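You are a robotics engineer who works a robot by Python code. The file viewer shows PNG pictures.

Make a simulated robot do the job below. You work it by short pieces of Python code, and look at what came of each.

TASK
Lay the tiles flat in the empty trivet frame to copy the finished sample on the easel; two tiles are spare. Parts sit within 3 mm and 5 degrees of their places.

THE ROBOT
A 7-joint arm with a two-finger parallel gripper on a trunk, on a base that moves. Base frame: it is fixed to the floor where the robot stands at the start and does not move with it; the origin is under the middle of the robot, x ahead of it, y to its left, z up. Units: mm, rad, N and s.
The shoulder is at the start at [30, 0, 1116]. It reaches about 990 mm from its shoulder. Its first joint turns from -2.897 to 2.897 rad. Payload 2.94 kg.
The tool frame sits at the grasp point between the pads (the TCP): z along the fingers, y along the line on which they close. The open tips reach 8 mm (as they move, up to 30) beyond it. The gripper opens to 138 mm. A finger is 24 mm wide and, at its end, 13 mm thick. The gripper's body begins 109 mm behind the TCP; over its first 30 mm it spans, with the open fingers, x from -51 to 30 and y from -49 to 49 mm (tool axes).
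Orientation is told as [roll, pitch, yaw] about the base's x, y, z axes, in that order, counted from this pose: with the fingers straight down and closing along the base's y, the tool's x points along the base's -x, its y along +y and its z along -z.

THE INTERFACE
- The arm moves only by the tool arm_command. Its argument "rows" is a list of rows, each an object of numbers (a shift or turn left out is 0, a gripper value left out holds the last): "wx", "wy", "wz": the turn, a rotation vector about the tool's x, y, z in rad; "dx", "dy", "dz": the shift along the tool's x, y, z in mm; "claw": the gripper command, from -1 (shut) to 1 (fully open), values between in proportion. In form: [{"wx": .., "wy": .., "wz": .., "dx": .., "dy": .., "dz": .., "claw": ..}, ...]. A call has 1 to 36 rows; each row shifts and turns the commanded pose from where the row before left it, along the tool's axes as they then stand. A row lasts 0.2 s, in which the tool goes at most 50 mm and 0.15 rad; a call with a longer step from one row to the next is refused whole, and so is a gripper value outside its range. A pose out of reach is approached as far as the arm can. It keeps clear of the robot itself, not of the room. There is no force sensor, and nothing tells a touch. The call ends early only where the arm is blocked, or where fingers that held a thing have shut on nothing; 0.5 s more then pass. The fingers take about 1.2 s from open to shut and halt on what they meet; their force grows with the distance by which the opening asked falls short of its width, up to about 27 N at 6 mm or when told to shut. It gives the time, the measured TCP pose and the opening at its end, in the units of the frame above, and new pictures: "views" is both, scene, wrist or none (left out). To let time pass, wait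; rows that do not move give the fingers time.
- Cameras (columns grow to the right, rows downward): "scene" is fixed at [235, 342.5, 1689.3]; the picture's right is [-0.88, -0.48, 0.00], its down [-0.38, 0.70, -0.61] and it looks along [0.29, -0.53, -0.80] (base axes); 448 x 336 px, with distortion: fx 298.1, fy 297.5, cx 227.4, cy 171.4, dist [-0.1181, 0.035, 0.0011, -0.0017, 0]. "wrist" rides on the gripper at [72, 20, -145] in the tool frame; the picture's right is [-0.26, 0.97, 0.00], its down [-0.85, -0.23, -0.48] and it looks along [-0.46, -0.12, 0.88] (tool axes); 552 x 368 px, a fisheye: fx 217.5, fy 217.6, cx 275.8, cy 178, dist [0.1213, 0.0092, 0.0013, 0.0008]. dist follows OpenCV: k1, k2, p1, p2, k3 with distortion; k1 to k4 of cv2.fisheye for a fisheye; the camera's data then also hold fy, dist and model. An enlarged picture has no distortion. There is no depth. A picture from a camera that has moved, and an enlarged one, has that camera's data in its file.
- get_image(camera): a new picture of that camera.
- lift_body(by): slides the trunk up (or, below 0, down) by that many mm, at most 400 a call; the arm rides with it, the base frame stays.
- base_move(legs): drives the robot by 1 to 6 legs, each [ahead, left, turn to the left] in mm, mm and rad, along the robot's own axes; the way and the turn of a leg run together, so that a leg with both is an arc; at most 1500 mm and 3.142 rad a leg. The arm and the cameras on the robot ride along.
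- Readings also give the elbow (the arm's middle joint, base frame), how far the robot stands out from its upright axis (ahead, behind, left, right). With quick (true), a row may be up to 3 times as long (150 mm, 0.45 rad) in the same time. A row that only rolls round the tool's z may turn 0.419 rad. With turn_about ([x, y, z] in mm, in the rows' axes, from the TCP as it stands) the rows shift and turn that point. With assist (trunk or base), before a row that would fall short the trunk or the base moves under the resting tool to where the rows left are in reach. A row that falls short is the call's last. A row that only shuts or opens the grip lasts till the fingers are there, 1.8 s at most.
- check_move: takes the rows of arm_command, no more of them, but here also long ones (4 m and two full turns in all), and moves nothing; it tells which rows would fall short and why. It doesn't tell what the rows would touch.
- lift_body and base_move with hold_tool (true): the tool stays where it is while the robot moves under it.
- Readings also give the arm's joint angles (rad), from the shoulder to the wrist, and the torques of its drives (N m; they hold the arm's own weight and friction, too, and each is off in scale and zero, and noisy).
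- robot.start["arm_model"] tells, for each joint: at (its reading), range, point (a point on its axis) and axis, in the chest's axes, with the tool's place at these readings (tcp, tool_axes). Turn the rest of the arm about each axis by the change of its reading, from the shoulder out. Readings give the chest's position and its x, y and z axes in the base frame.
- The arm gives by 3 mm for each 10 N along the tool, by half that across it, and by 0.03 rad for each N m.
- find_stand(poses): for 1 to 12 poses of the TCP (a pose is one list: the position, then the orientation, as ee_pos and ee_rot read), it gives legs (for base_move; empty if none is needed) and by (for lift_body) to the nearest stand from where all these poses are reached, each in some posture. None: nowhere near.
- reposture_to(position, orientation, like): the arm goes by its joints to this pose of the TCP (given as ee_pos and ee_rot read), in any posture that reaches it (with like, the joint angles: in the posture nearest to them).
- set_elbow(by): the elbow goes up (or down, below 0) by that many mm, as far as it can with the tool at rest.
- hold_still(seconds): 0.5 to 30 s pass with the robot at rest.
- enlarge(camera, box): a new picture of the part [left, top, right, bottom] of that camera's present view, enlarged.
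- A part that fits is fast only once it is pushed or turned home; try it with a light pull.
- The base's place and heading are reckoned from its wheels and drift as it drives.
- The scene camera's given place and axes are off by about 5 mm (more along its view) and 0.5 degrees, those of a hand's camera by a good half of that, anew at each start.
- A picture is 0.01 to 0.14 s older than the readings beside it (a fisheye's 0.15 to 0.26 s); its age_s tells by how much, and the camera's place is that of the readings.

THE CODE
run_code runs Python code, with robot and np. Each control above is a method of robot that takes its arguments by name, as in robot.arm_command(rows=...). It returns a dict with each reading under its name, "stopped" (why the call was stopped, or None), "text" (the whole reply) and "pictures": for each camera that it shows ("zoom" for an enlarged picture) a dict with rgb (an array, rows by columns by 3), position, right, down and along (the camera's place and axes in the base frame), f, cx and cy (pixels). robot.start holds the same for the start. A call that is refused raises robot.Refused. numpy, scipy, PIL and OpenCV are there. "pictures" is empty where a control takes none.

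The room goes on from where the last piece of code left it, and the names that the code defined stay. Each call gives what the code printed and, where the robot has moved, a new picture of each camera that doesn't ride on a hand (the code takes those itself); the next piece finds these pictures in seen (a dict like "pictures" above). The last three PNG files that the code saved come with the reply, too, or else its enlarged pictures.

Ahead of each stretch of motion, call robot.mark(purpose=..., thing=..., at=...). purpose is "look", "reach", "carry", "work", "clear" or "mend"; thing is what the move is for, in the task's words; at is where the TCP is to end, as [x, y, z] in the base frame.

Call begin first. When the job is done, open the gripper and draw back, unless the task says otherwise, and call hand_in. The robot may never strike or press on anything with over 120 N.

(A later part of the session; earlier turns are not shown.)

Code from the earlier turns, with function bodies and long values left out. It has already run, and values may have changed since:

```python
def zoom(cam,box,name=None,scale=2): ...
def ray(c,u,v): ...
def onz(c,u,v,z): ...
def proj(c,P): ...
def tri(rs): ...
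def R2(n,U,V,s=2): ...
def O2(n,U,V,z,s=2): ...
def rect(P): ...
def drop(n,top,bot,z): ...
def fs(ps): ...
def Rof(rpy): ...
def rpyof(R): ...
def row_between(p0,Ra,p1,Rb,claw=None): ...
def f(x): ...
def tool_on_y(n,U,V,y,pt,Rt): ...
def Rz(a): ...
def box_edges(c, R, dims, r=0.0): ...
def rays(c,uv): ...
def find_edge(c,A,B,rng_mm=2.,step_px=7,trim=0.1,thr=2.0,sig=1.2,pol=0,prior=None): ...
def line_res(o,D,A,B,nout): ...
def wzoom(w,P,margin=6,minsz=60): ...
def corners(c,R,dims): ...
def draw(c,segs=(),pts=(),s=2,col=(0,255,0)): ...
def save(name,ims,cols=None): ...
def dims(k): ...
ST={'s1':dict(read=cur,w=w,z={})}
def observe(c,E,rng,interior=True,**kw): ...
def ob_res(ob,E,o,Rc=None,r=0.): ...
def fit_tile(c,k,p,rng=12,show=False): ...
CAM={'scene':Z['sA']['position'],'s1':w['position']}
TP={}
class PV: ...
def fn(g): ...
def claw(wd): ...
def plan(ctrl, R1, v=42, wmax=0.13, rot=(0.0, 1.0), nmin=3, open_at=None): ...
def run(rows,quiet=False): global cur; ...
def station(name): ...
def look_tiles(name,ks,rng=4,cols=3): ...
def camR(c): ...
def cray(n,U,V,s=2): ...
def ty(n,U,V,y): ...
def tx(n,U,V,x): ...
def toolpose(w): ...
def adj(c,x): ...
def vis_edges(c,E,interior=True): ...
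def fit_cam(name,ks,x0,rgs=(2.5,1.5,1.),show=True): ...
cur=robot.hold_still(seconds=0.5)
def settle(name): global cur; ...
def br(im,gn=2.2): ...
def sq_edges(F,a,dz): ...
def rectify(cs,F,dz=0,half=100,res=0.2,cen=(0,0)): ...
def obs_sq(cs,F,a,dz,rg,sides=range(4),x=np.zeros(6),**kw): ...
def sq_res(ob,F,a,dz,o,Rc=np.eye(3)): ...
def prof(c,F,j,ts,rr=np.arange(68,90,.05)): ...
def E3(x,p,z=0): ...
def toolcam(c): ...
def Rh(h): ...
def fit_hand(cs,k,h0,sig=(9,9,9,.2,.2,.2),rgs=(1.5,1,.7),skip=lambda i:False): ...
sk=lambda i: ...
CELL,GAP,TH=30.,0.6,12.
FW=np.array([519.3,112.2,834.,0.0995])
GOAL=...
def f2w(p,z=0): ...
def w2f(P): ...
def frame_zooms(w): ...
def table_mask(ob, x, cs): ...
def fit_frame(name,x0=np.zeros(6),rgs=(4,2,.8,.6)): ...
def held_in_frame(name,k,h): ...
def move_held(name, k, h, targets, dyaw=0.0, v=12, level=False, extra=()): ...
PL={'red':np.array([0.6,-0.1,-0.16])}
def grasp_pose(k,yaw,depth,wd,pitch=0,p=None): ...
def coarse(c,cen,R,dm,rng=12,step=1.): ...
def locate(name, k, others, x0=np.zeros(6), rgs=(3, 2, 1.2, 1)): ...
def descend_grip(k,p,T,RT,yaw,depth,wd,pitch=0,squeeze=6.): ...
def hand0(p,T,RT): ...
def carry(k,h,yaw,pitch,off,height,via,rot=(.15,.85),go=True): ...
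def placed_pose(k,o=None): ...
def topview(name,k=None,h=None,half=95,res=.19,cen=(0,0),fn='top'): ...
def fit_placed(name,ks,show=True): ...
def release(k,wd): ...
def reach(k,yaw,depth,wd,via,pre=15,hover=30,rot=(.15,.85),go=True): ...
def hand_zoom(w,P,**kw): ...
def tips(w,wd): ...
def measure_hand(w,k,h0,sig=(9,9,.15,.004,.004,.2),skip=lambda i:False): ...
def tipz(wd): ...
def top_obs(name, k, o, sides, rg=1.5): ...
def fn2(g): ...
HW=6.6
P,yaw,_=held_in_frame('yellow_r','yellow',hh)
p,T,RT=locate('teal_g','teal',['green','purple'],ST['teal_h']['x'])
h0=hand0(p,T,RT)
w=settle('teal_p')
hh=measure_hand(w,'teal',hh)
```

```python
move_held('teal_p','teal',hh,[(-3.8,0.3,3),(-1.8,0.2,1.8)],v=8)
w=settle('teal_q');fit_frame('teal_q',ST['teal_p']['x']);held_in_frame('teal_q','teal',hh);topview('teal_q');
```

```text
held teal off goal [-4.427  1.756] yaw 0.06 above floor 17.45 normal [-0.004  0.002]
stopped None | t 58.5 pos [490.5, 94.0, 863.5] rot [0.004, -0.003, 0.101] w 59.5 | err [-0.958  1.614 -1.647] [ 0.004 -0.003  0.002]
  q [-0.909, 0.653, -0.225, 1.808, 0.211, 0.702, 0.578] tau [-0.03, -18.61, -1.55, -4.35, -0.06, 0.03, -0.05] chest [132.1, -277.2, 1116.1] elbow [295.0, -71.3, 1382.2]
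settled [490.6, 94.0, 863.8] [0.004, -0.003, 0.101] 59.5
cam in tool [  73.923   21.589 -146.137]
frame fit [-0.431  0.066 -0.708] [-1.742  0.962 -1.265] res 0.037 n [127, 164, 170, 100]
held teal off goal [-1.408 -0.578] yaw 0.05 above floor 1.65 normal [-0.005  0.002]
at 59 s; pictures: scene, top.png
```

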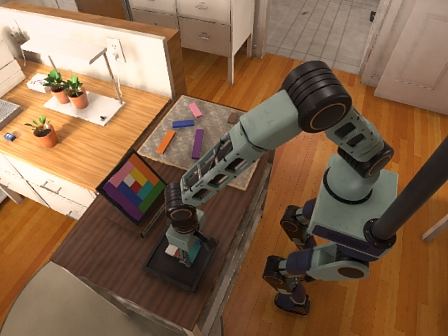

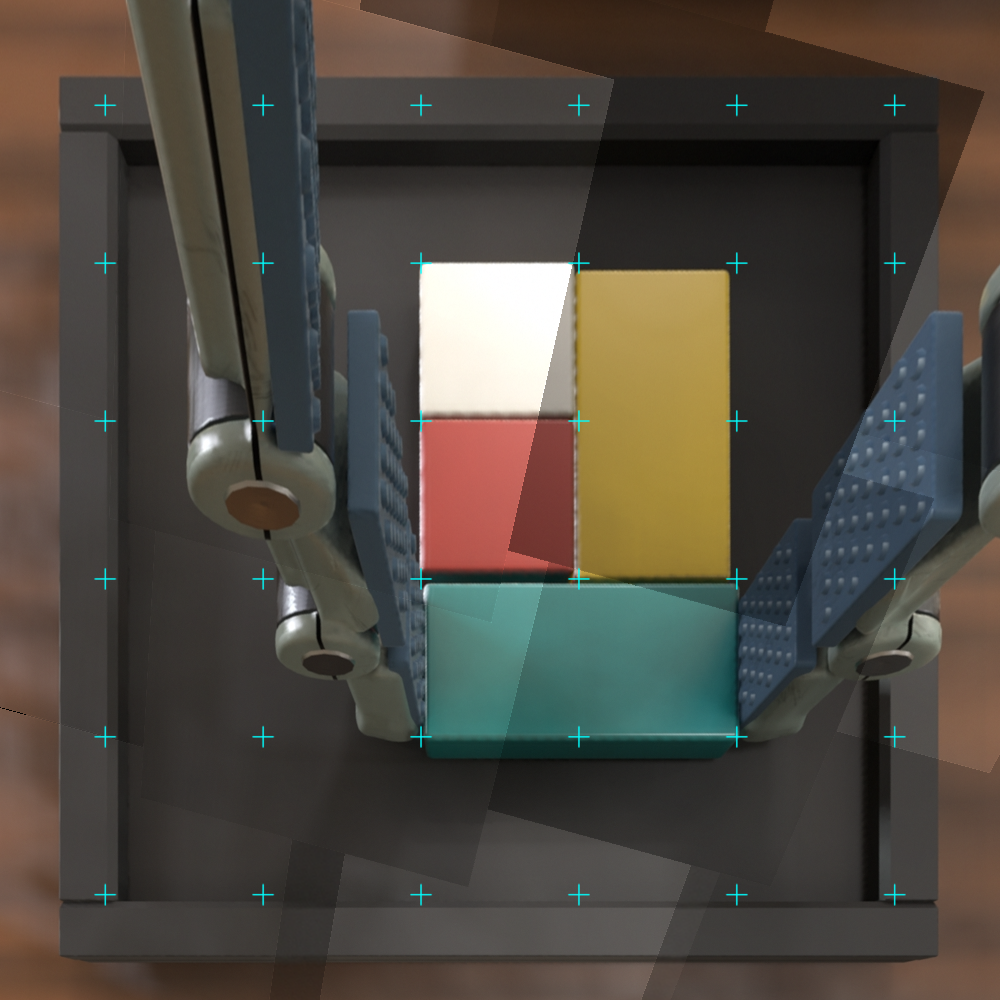

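```python
def finish(k,h,tgt,wd,prev,tol=.8,dyaw=0.):
    move_held(prev,k,h,[tgt],v=8,dyaw=dyaw)
    w=settle(k+'_r');fit_frame(k+'_r',ST[prev]['x']);P,yaw,_=held_in_frame(k+'_r',k,h)
    PL[k]=np.r_[P[:2]-GOAL[k][:2],yaw]
    if np.abs(P[:2]-GOAL[k][:2]).max()<tol and P[2]-TH+HW<1.3:
        release(k,wd);w=station(k+'_s');fit_frame(k+'_s',ST[k+'_r']['x']);topview(k+'_s');return True
    topview(k+'_r');return False
finish('teal',hh,(0,0,.5),75,'teal_q')
```

```text
held teal off goal [-1.408 -0.578] yaw 0.05 above floor 1.65 normal [-0.005  0.002]
stopped None | t 59.9 pos [491.1, 93.9, 863.8] rot [0.004, -0.003, 0.101] w 59.5 | err [-1.702  0.799 -0.197] [ 0.004 -0.003  0.003]
  q [-0.906, 0.656, -0.223, 1.803, 0.211, 0.702, 0.576] tau [-0.6, -18.35, -1.85, -4.15, -0.13, 0.02, 0.05] chest [132.1, -277.2, 1116.1] elbow [296.9, -69.6, 1377.2]
settled [491.0, 93.8, 863.8] [0.004, -0.003, 0.101] 59.5
cam in tool [  72.489   20.93  -143.436]
frame fit [-0.858  0.943  1.159] [-2.463 -0.058 -2.275] res 0.037 n [127, 162, 168, 103]
held teal off goal [ 0.122 -0.531] yaw 0.05 above floor 0.83 normal [-0.005  0.002]
stopped None | t 60.9 pos [491.0, 93.8, 863.8] rot [0.004, -0.003, 0.101] w 74.5 | err [-1.802  0.699 -0.197] [ 0.004 -0.003  0.003]
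  q [-0.906, 0.654, -0.225, 1.803, 0.211, 0.702, 0.576] tau [-0.15, -17.85, -1.92, -4.2, -0.05, 0.11, 0.01] chest [132.1, -277.3, 1116.1] elbow [296.9, -69.6, 1377.2]
cam in tool [  72.489   20.93  -143.436]
frame fit [-0.848  0.939  1.14 ] [-2.349 -0.067 -2.253] res 0.038 n [130, 163, 168, 97]
at 61 s; pictures: scene, top.png
```

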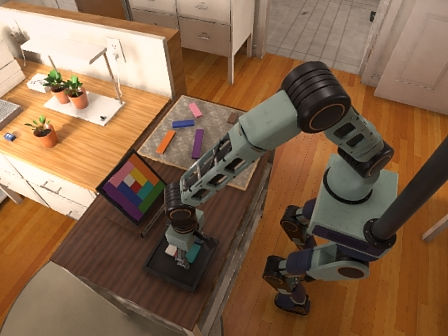

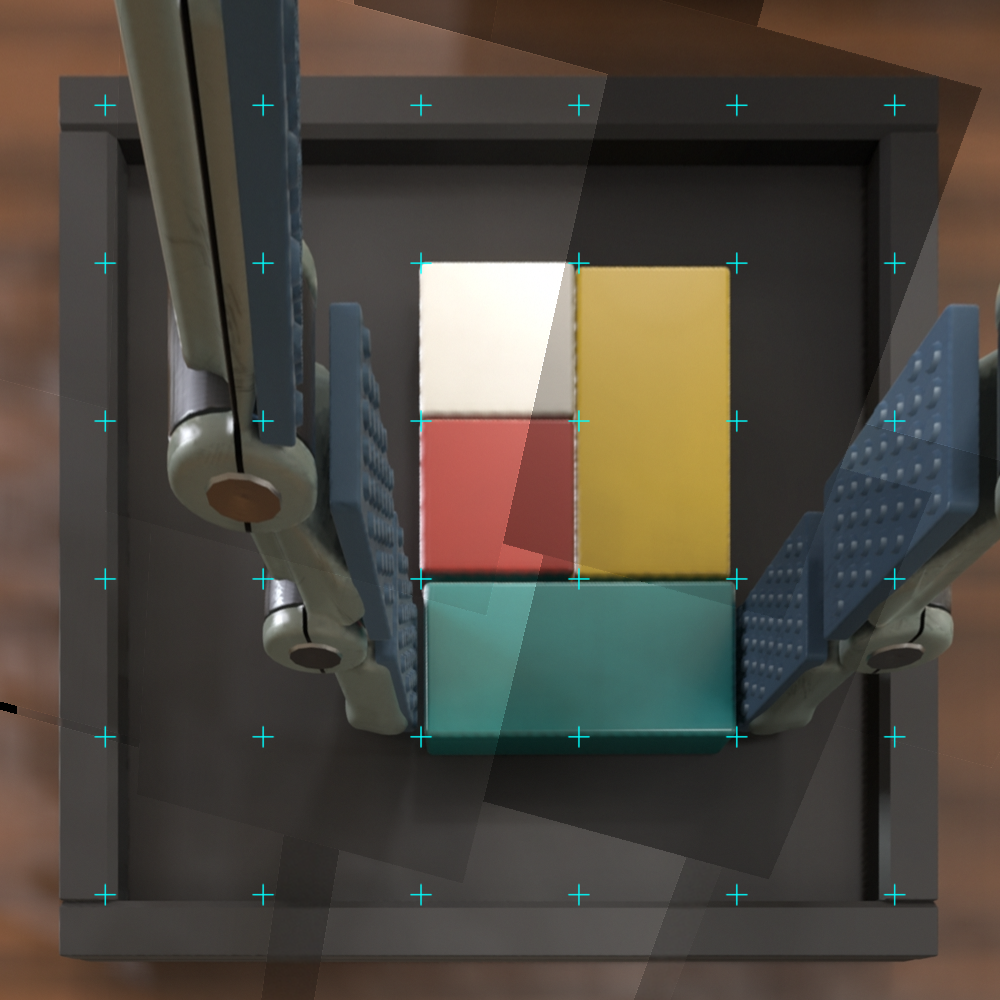

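```python
OFF=np.array([2.6,-0.8,0.6])
TP['blue'][3]+=np.pi
reach('blue',TP['blue'][3]-np.pi/2,7,89.4,[[590,-200,945]],pre=14)
w=settle('blue_h');save('w',draw(w))
p,T,RT=locate('blue_h','blue',['orange','purple','pink'],[0,1,0,-.002,.003,0],rgs=(4,3,2,1.2,1))
tips(w,cur['width'])
```

```text
21 every row is in reach [[0.0, -0.1, 3.4], [0.5, -1.5, 13.7], [2.7, -8.1, 29.4]]
stopped None | t 65.7 pos [829.6, -355.2, 886.0] rot [0.0, 0.001, -0.924] w 103.7 | err [-2.083  0.558  0.189] [-0.     0.001  0.002]
  q [0.037, 1.127, -0.483, 0.86, 0.461, 1.239, 0.616] tau [-0.76, -24.67, -3.29, -5.66, -0.12, 0.0, 0.01] chest [132.1, -277.3, 1116.9] elbow [501.2, -267.9, 1240.7]
settled [829.7, -355.2, 886.2] [0.0, 0.001, -0.924] 103.7
cam in tool [  72.503   18.679 -144.428]
blue_h [0.9   0.644 1.671] [ 4.086 -0.504  1.689] tile shift [-0.51  -0.571  0.006] 0.121
tool [ 829.514 -355.035  886.85 ] [ 0.003  0.006 -0.923] tile [ 828.573 -355.529  839.161    0.651] in tool [-0.133 -1.177 47.686]
tip z 21.67 model 19.69 centre y -0.47
at 66 s; pictures: scene, w.png, o.png, tips.png
```

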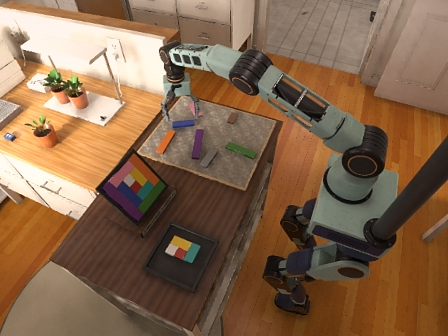

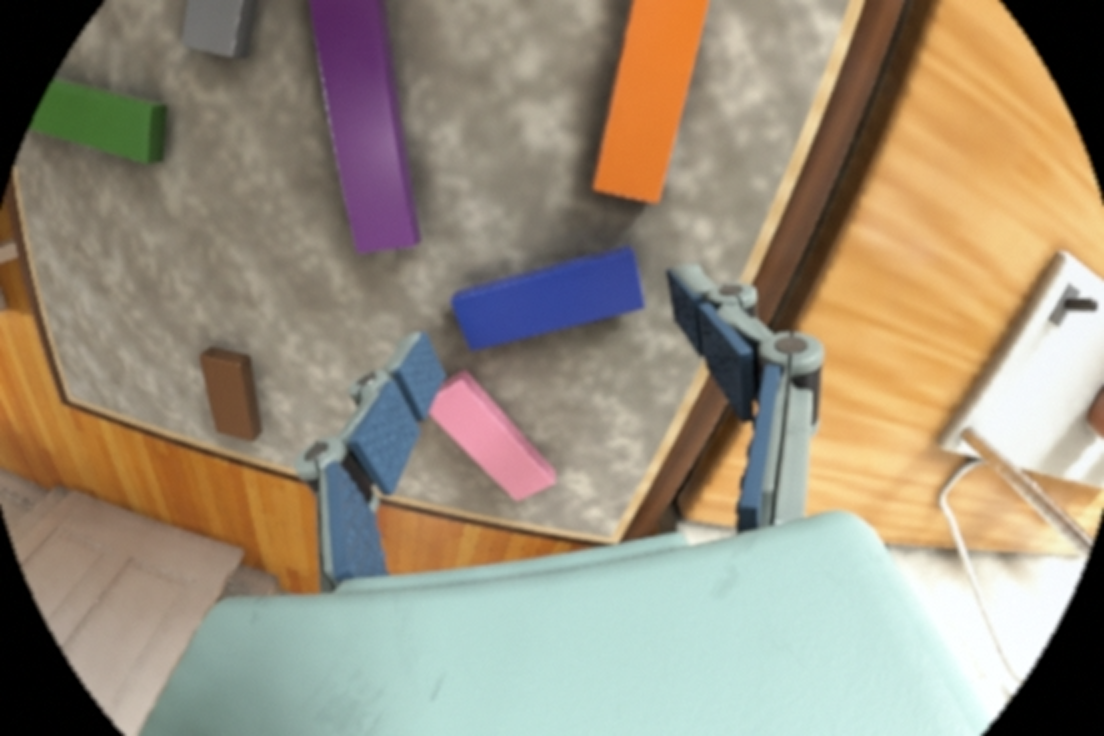

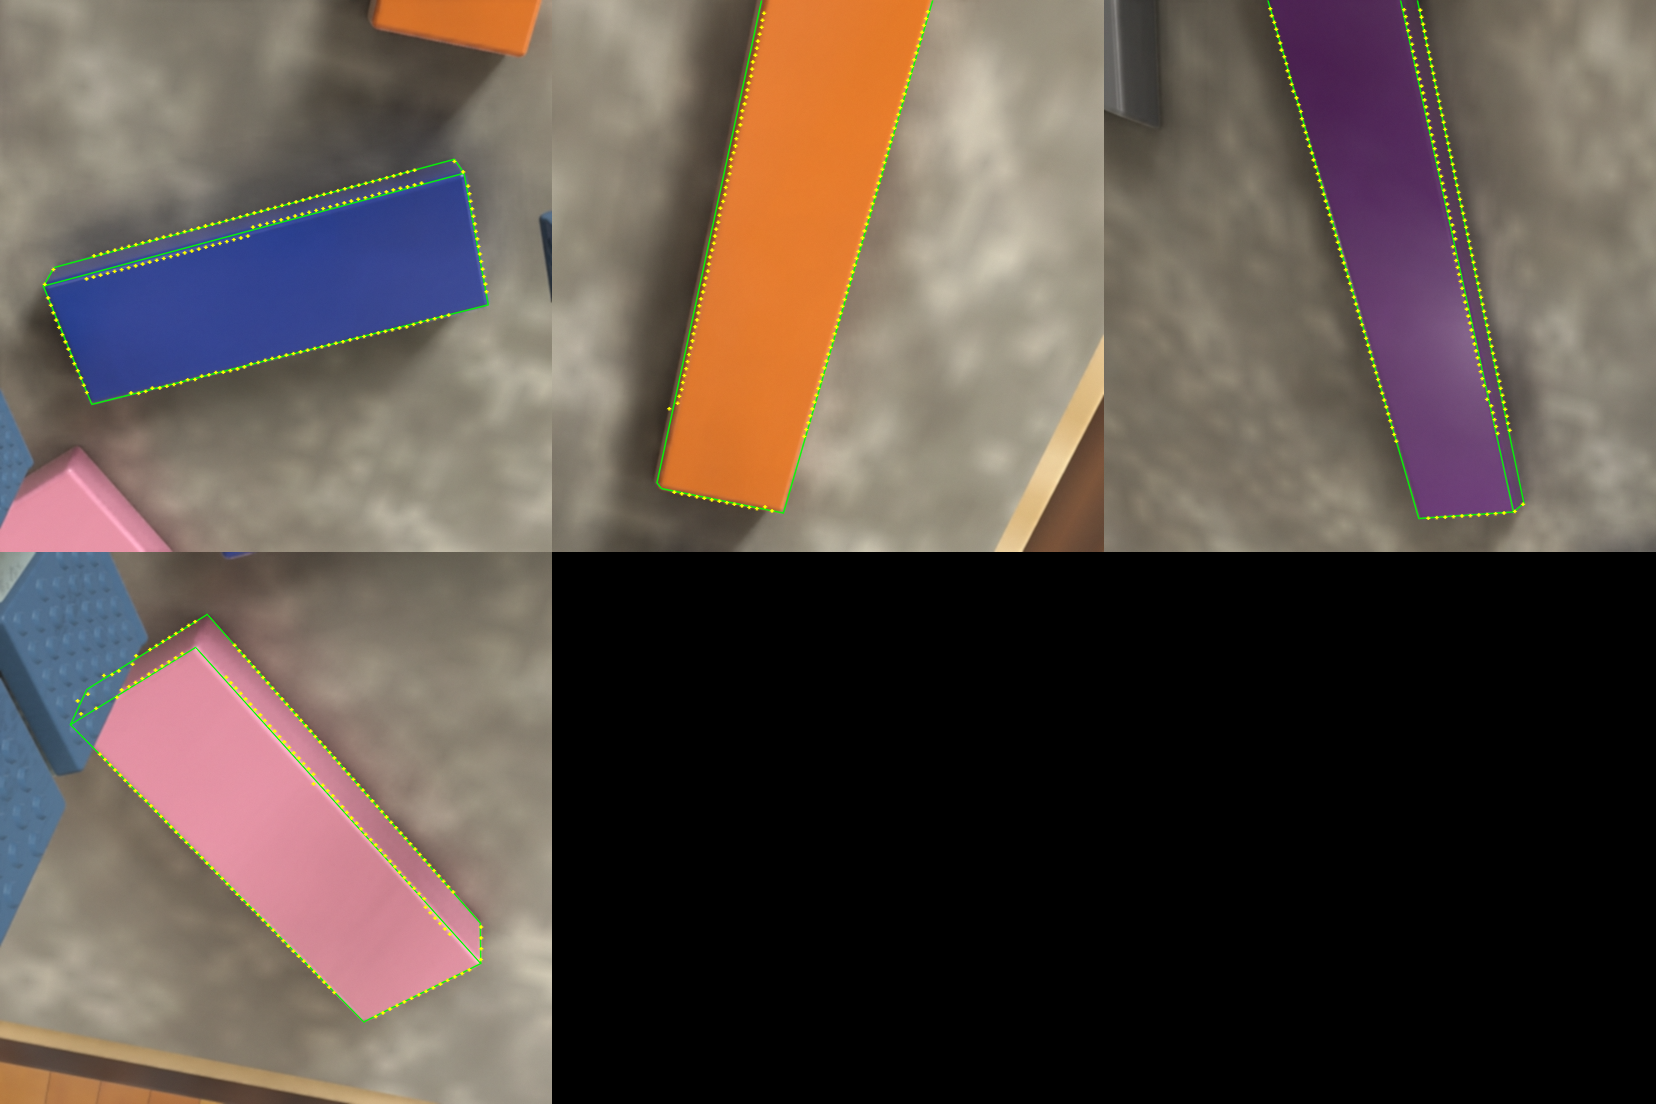

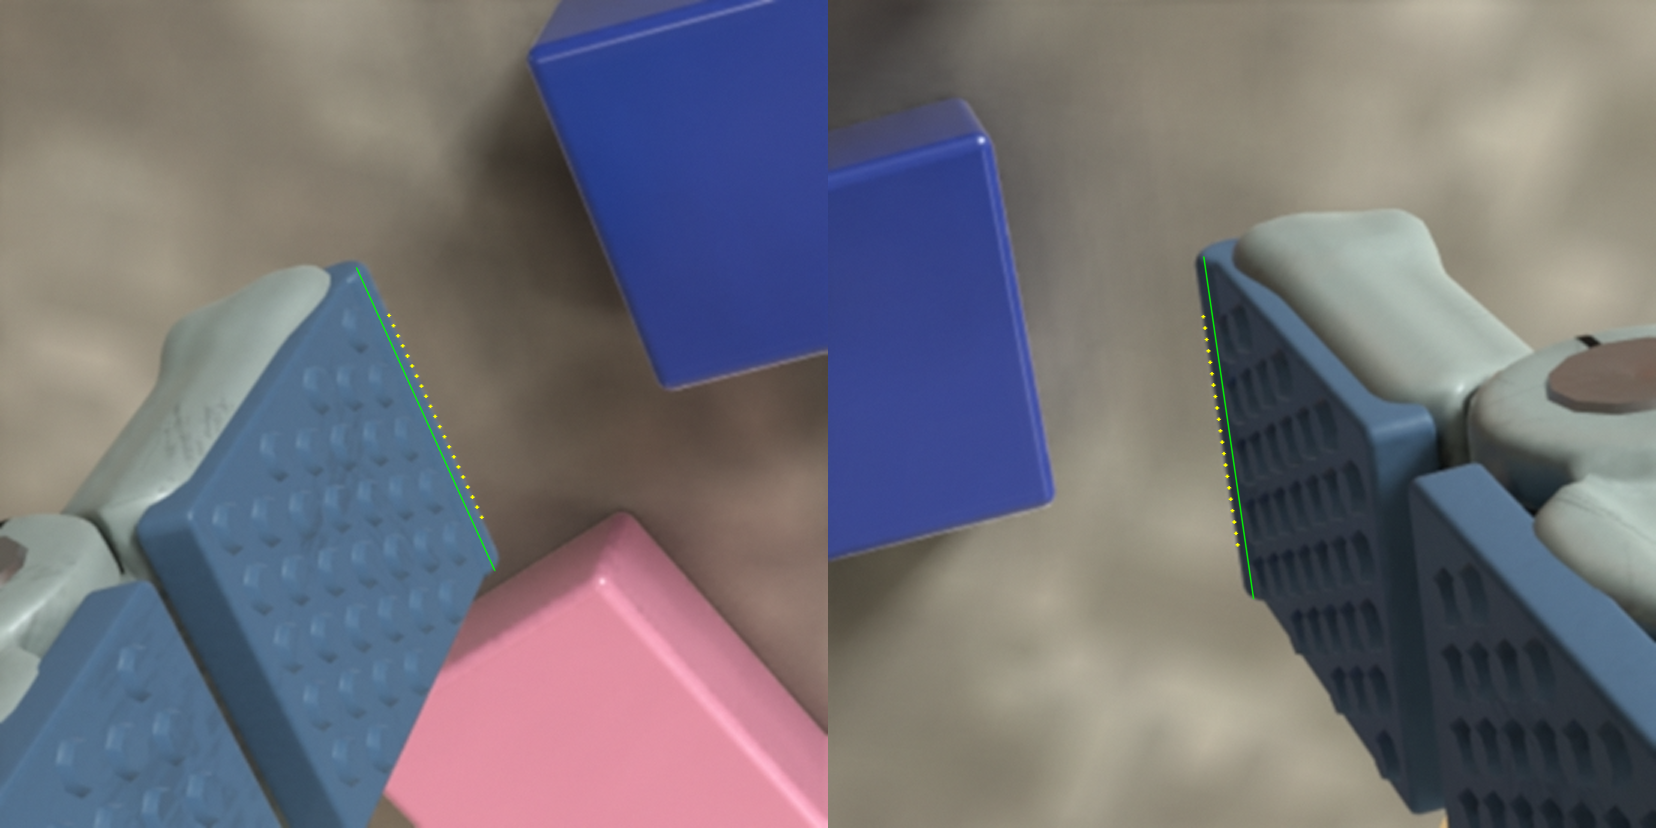

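```python
def tipz(wd): return float(np.interp(wd,[29,45,59.4,74.6,89.4,103.7,119.4,130,138.1],[29.5,29,27.9,26.2,23.8,20.8,15.9,11.8,8]))
descend_grip('blue',p,T,RT,p[3]-np.pi/2,7,89.4)
w=station('blue_g')
p,T,RT=locate('blue_g','blue',['orange','purple','pink'],ST['blue_h']['x'])
h0=hand0(p,T,RT);print(h0);hh=measure_hand(w,'blue',h0)
assert 86<cur['width']<91
carry('blue',hh,FW[3]-np.pi/2,0,(0,3),20,[[590,-200,945]])
w=settle('blue_p');fit_frame('blue_p')
hh=measure_hand(w,'blue',hh)
held_in_frame('blue_p','blue',hh);topview('blue_p');
```

```text
descent [ -0.622  -0.252 -30.889] 0.0031113683571244444
stopped None | t 68.3 pos [829.8, -356.8, 855.5] rot [0.0, 0.001, -0.924] w 89.6 | err [-1.26  -0.79   0.578] [-0.     0.001 -0.001]
  q [0.042, 1.168, -0.471, 0.866, 0.466, 1.194, 0.611] tau [-0.13, -24.45, -3.24, -5.68, -0.04, 0.09, -0.01] chest [132.1, -277.3, 1116.9] elbow [503.4, -270.5, 1231.7]
cam in tool [  73.203   19.081 -145.727]
blue_g [1.692 1.208 0.727] [ 1.946 -0.635  2.377] tile shift [0.225 0.08  0.003] 0.095
tool [ 830.206 -355.847  856.764] [-0.     0.004 -0.923] tile [ 828.799 -355.45   839.161    0.654] in tool [ 1.102 -0.881 17.607]
[ 1.102 -0.881 17.607 -0.    -0.004  1.564]
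hand blue [ 1.038 -0.364 16.589] [ 0.709  3.337 90.147] 0.028
hand blue [ 1.047 -0.728 17.568] [ 0.025 -0.172 89.743] 0.139
22 every row is in reach
stopped None | t 73.1 pos [515.1, 144.8, 879.3] rot [-0.001, -0.001, -1.48] w 89.6 | err [-3.746  1.536  0.032] [-0.001 -0.001 -0.004]
  q [-1.147, 0.817, -0.571, 1.567, 0.52, 0.915, 1.986] tau [-0.78, -19.62, -4.68, -5.1, -0.12, 0.14, 0.05] chest [132.1, -277.2, 1116.9] elbow [265.6, -12.7, 1338.8]
settled [515.2, 144.6, 879.6] [0.0, -0.001, -1.48] 89.6
cam in tool [  73.594   20.571 -144.974]
frame fit [ 1.61  -3.415 -0.729] [ 9.956  5.101 -1.8  ] res 0.029 n [68, 169, 121, 155]
hand blue [ 1.264 -1.116 17.808] [-0.824 -1.897 89.728] 0.012
hand blue [ 1.176 -0.746 17.56 ] [ 0.013 -0.233 90.035] 0.055
held blue off goal [-0.34   2.343] yaw -0.50 above floor 19.62 normal [ 0.006 -0.005]
at 74 s; pictures: scene, o.png, a.png, top.png
```

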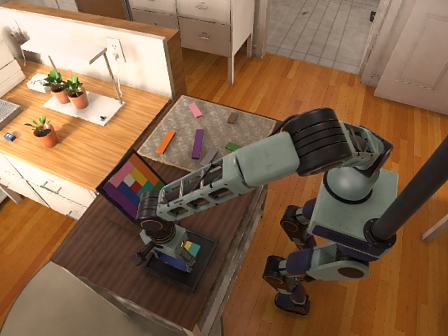

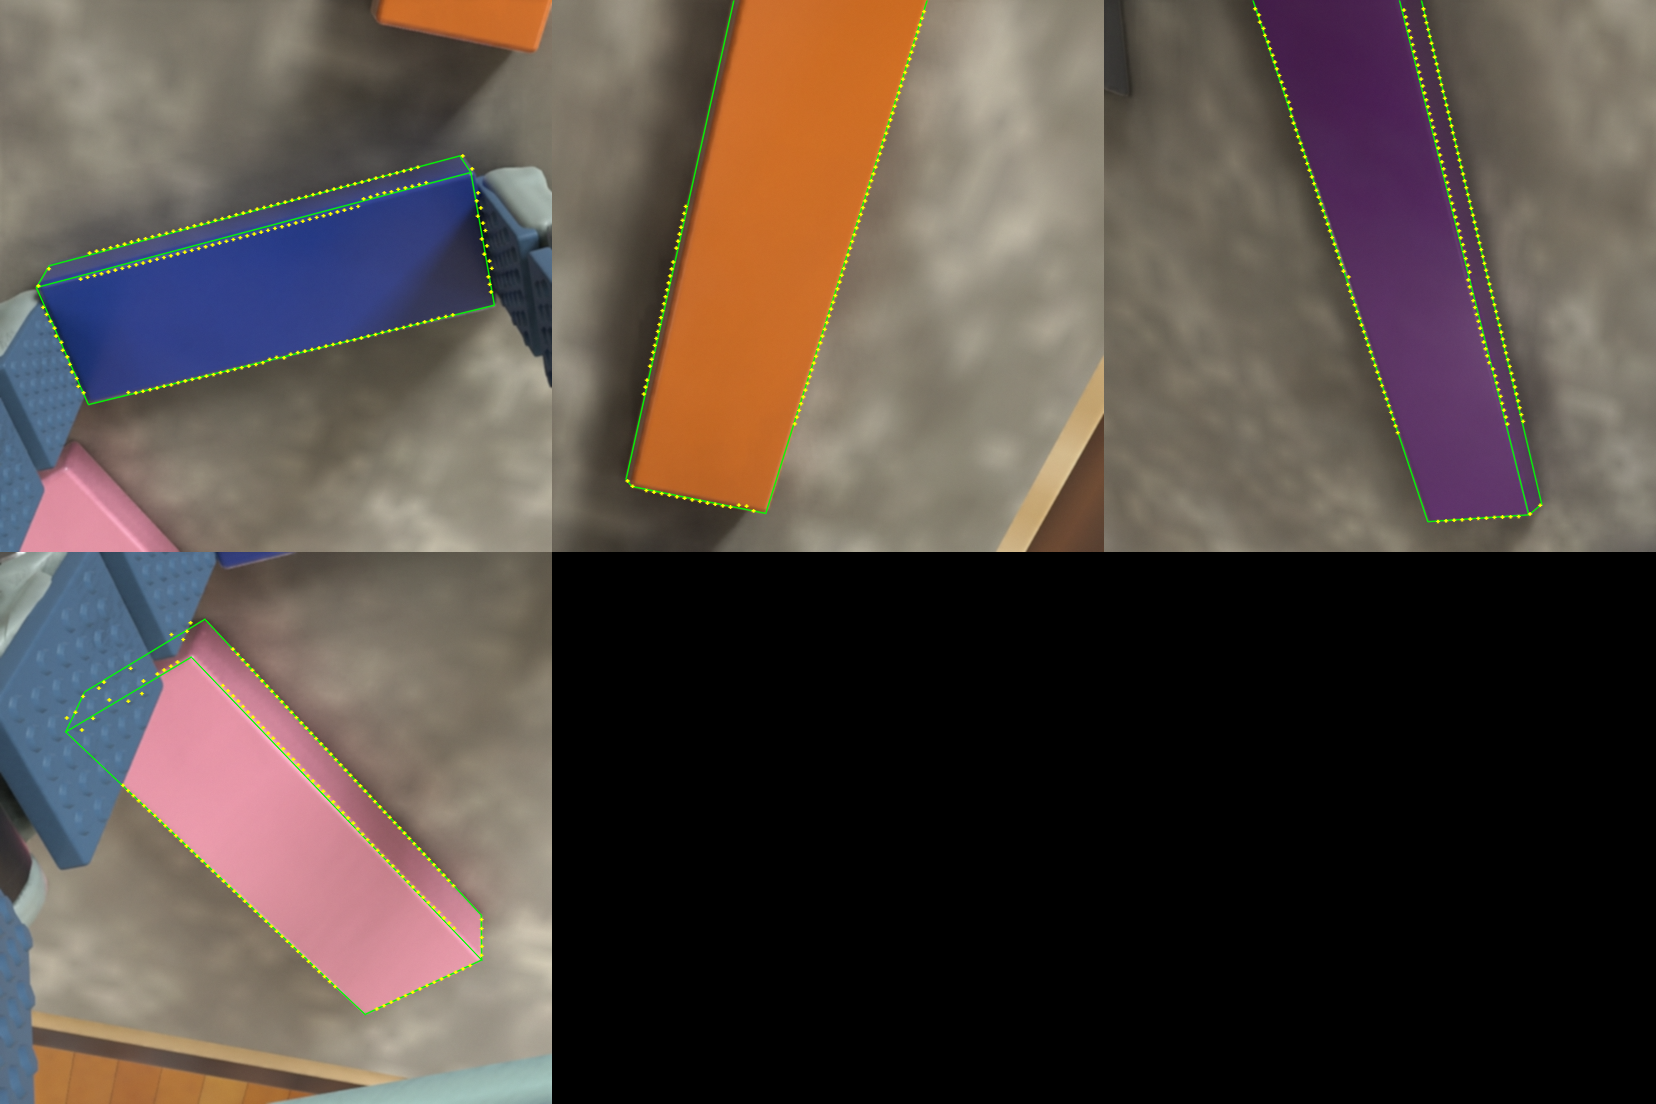

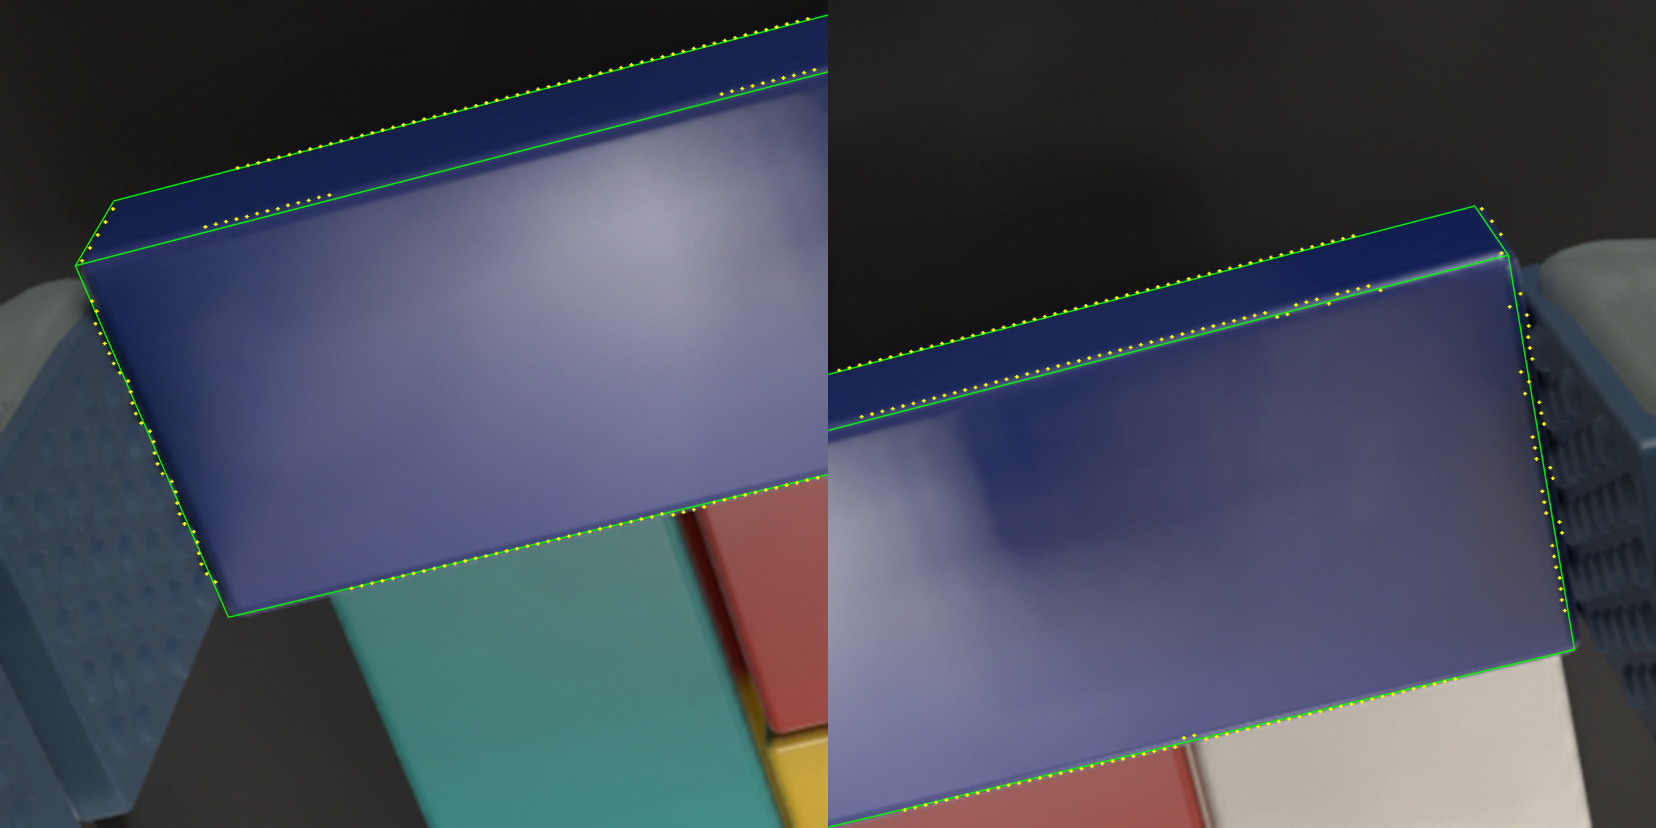

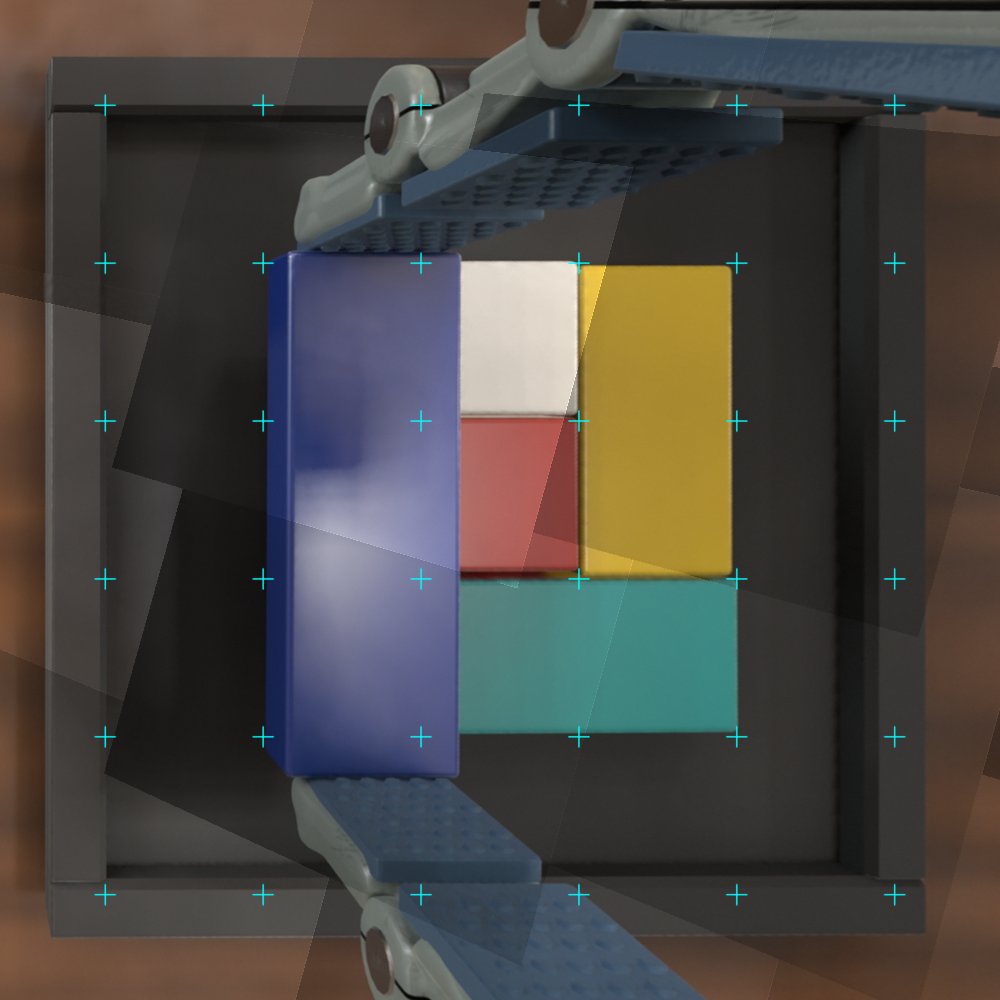

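```python
HF=10.8;CURCAM=[None]
def sq_edges(F,a,dz):
    R=Rz(F[3]);out=[]
    for j in range(4):
        c=np.array(F[:3])+[0,0,dz];n=R@Rz(j*np.pi/2)[:,0];t=np.cross([0,0,1],n)
        if CURCAM[0] is not None and (CURCAM[0]-c)@n>a: c=c-[0,0,HF]
        out.append((c+a*n-a*t,c+a*n+a*t,n,j))
    return out
_ff=fit_frame
def fit_frame(name,x0=np.zeros(6)):
    CURCAM[0]=ST[name]['w']['position'];return _ff(name,x0)
fit_frame('blue_p');hh[1]=-0.55;held_in_frame('blue_p','blue',hh);topview('blue_p',fn='top0')
move_held('blue_p','blue',hh,[(0,3.6,3),(0,1.7,1.8)],v=8)
w=settle('blue_q');fit_frame('blue_q',ST['blue_p']['x']);held_in_frame('blue_q','blue',hh);topview('blue_q');
```

```text
frame fit [ 0.981 -1.283 -0.918] [ 4.005  2.762 -0.222] res 0.038 n [68, 164, 123, 154]
held blue off goal [-0.163  3.488] yaw -0.41 above floor 19.83 normal [0.004 0.002]
held blue off goal [-0.163  3.488] yaw -0.41 above floor 19.83 normal [0.004 0.002]
stopped None | t 74.9 pos [517.2, 142.4, 861.0] rot [-0.002, -0.002, -1.467] w 89.6 | err [-1.994  0.895 -0.239] [-0.002 -0.002  0.002]
  q [-1.147, 0.846, -0.574, 1.576, 0.552, 0.888, 1.95] tau [-0.4, -20.01, -4.72, -4.42, -0.14, -0.04, 0.06] chest [132.1, -277.3, 1116.3] elbow [267.6, -5.2, 1331.3]
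settled [517.2, 142.4, 861.2] [-0.002, -0.002, -1.467] 89.6
cam in tool [  73.149   19.523 -146.686]
frame fit [ 0.292 -0.853 -1.23 ] [3.761 2.712 0.579] res 0.029 n [80, 164, 113, 150]
held blue off goal [0.081 1.599] yaw 0.12 above floor 2.59 normal [0.003 0.   ]
at 75 s; pictures: scene, top0.png, top.png
```

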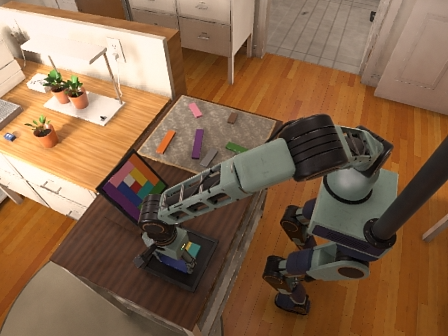

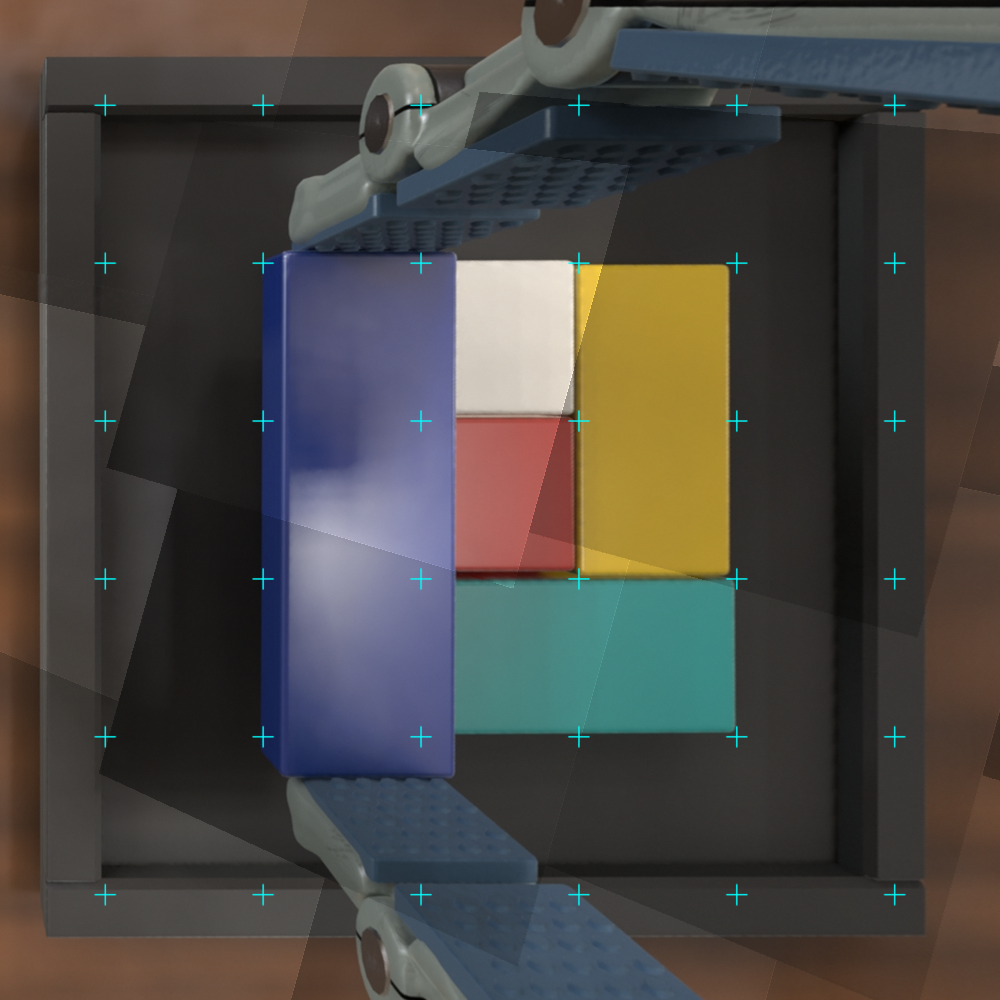

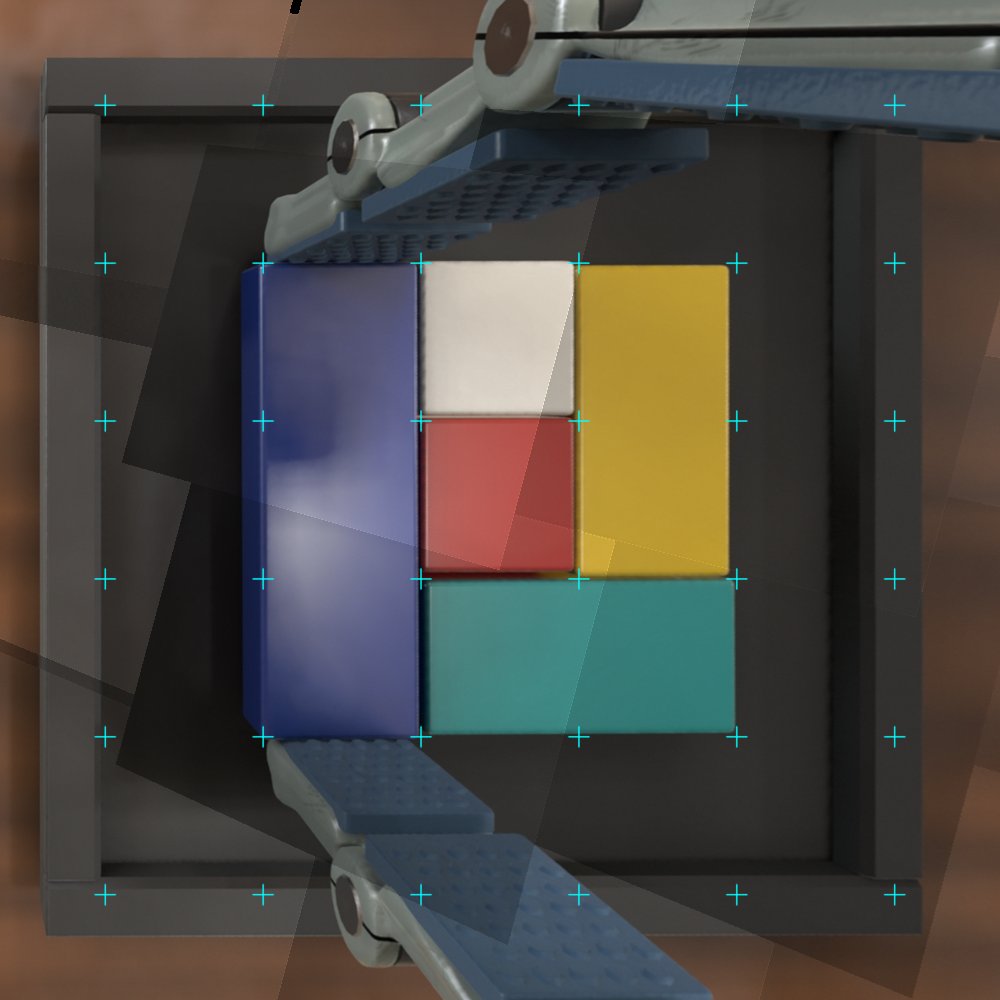

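```python
finish('blue',hh,(0.05,-0.4,.5),103.4,'blue_q',tol=1.0,dyaw=0.1)
```

```text
held blue off goal [0.081 1.599] yaw 0.12 above floor 2.59 normal [0.003 0.   ]
stopped None | t 76.1 pos [518.3, 141.3, 859.9] rot [-0.002, -0.002, -1.467] w 89.6 | err [-1.061  1.788  0.754] [-0.002 -0.002  0.002]
  q [-1.143, 0.848, -0.572, 1.58, 0.553, 0.883, 1.944] tau [-0.13, -19.2, -4.41, -4.92, -0.04, 0.01, 0.03] chest [132.1, -277.2, 1116.3] elbow [268.6, -8.4, 1333.4]
settled [518.4, 141.3, 859.7] [-0.002, -0.002, -1.467] 89.6
cam in tool [  72.332   18.739 -143.983]
frame fit [ 1.366 -0.778  0.871] [ 3.762  2.975 -1.597] res 0.022 n [77, 163, 109, 148]
held blue off goal [ 1.291 -0.569] yaw 0.11 above floor 0.56 normal [0.004 0.001]
at 77 s; pictures: scene, top.png
```

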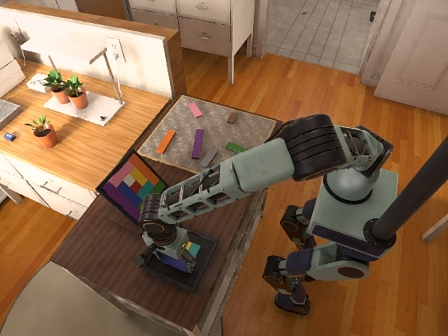

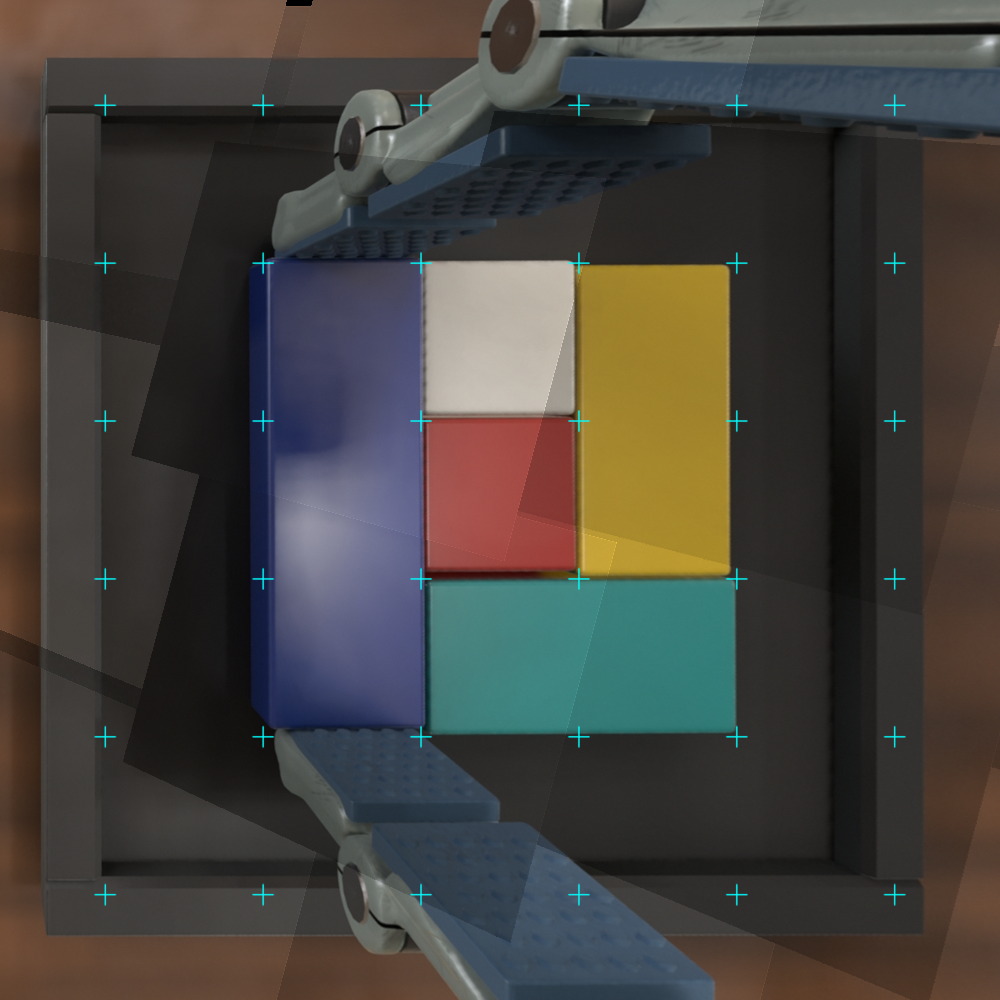

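```python
ST['blue_r0']=ST['blue_r'];CAM['blue_r0']=CAM['blue_r']
finish('blue',hh,(0.55,-0.55,.3),103.4,'blue_r0',tol=1.4,dyaw=0.11)
```

```text
held blue off goal [ 1.291 -0.569] yaw 0.11 above floor 0.56 normal [0.004 0.001]
stopped None | t 77.3 pos [514.9, 140.9, 859.5] rot [0.0, -0.002, -1.467] w 89.6 | err [-3.722  1.442  0.611] [ 0.    -0.002  0.002]
  q [-1.145, 0.845, -0.571, 1.588, 0.553, 0.876, 1.943] tau [-0.51, -20.27, -4.42, -4.43, -0.09, 0.05, -0.01] chest [132.1, -277.2, 1116.3] elbow [268.3, -7.5, 1334.5]
settled [514.9, 140.9, 859.6] [-0.002, -0.002, -1.467] 89.6
cam in tool [  71.31    19.837 -144.883]
frame fit [ 1.949 -0.596 -0.489] [ 3.826  2.723 -2.486] res 0.025 n [81, 164, 110, 148]
held blue off goal [-0.561 -1.395] yaw 0.10 above floor -0.05 normal [0.004 0.   ]
stopped None | t 78.4 pos [514.9, 140.9, 859.6] rot [-0.002, -0.002, -1.467] w 103.6 | err [-3.722  1.442  0.711] [-0.002 -0.002  0.002]
  q [-1.145, 0.846, -0.572, 1.587, 0.553, 0.878, 1.943] tau [-0.52, -19.33, -4.54, -4.65, -0.03, 0.05, -0.01] chest [132.1, -277.3, 1116.3] elbow [268.3, -7.5, 1334.5]
cam in tool [  71.31    19.837 -144.883]
frame fit [ 1.976 -0.542 -0.583] [ 3.628  2.473 -2.227] res 0.027 n [66, 164, 121, 152]
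at 78 s; pictures: scene, top.png
```

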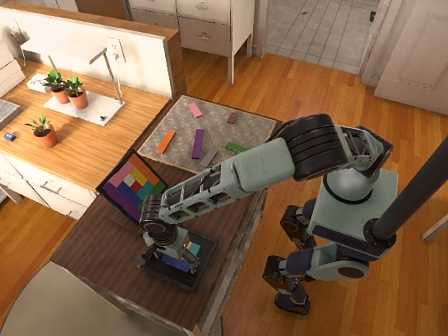

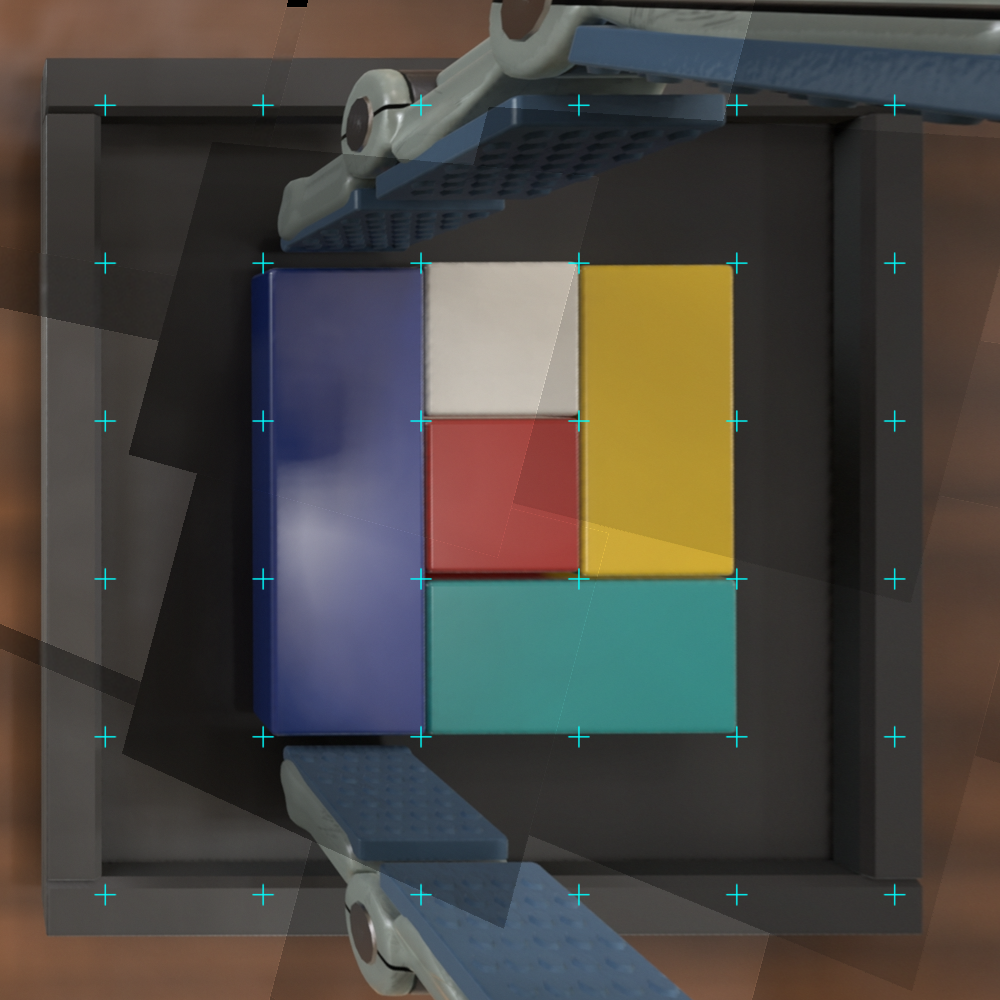

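```python
PL['blue']=np.array([-.3,-1.2,0.1])
reach('pink',TP['pink'][3]-np.pi/2,6.5,89.4,[[590,-200,945]],pre=14,rot=(.1,.92))
w=settle('pink_h');save('w',draw(w))
p,T,RT=locate('pink_h','pink',['purple','orange'],[0,1,0,-.002,.0,0],rgs=(4,3,2,1.2,1))
```

```text
26 every row is in reach [[0.0, -0.1, 2.6], [0.2, -1.0, 10.3], [1.1, -5.2, 22.6]]
stopped None | t 84.0 pos [832.3, -447.5, 887.9] rot [0.001, -0.005, 0.98] w 103.6 | err [-1.283  2.248  0.839] [ 0.001 -0.005  0.004]
  q [0.318, 1.182, -0.143, 0.667, 0.141, 1.299, -1.279] tau [-0.83, -25.86, -1.1, -6.23, -0.06, -0.04, -0.01] chest [131.3, -278.8, 1116.4] elbow [502.1, -351.2, 1220.9]
settled [832.5, -447.4, 888.3] [-0.001, -0.005, 0.98] 103.6
cam in tool [  72.572   19.202 -146.284]
pink_h [-1.25   0.355 -0.565] [-1.974 -1.005 -0.747] tile shift [ 0.033 -0.222 -0.003] 0.091
tool [ 832.537 -447.918  888.869] [-0.004 -0.002  0.979] tile [ 831.016 -449.17   839.161    2.544] in tool [ 1.992  0.759 49.701]
at 84 s; pictures: scene, w.png, o.png
```

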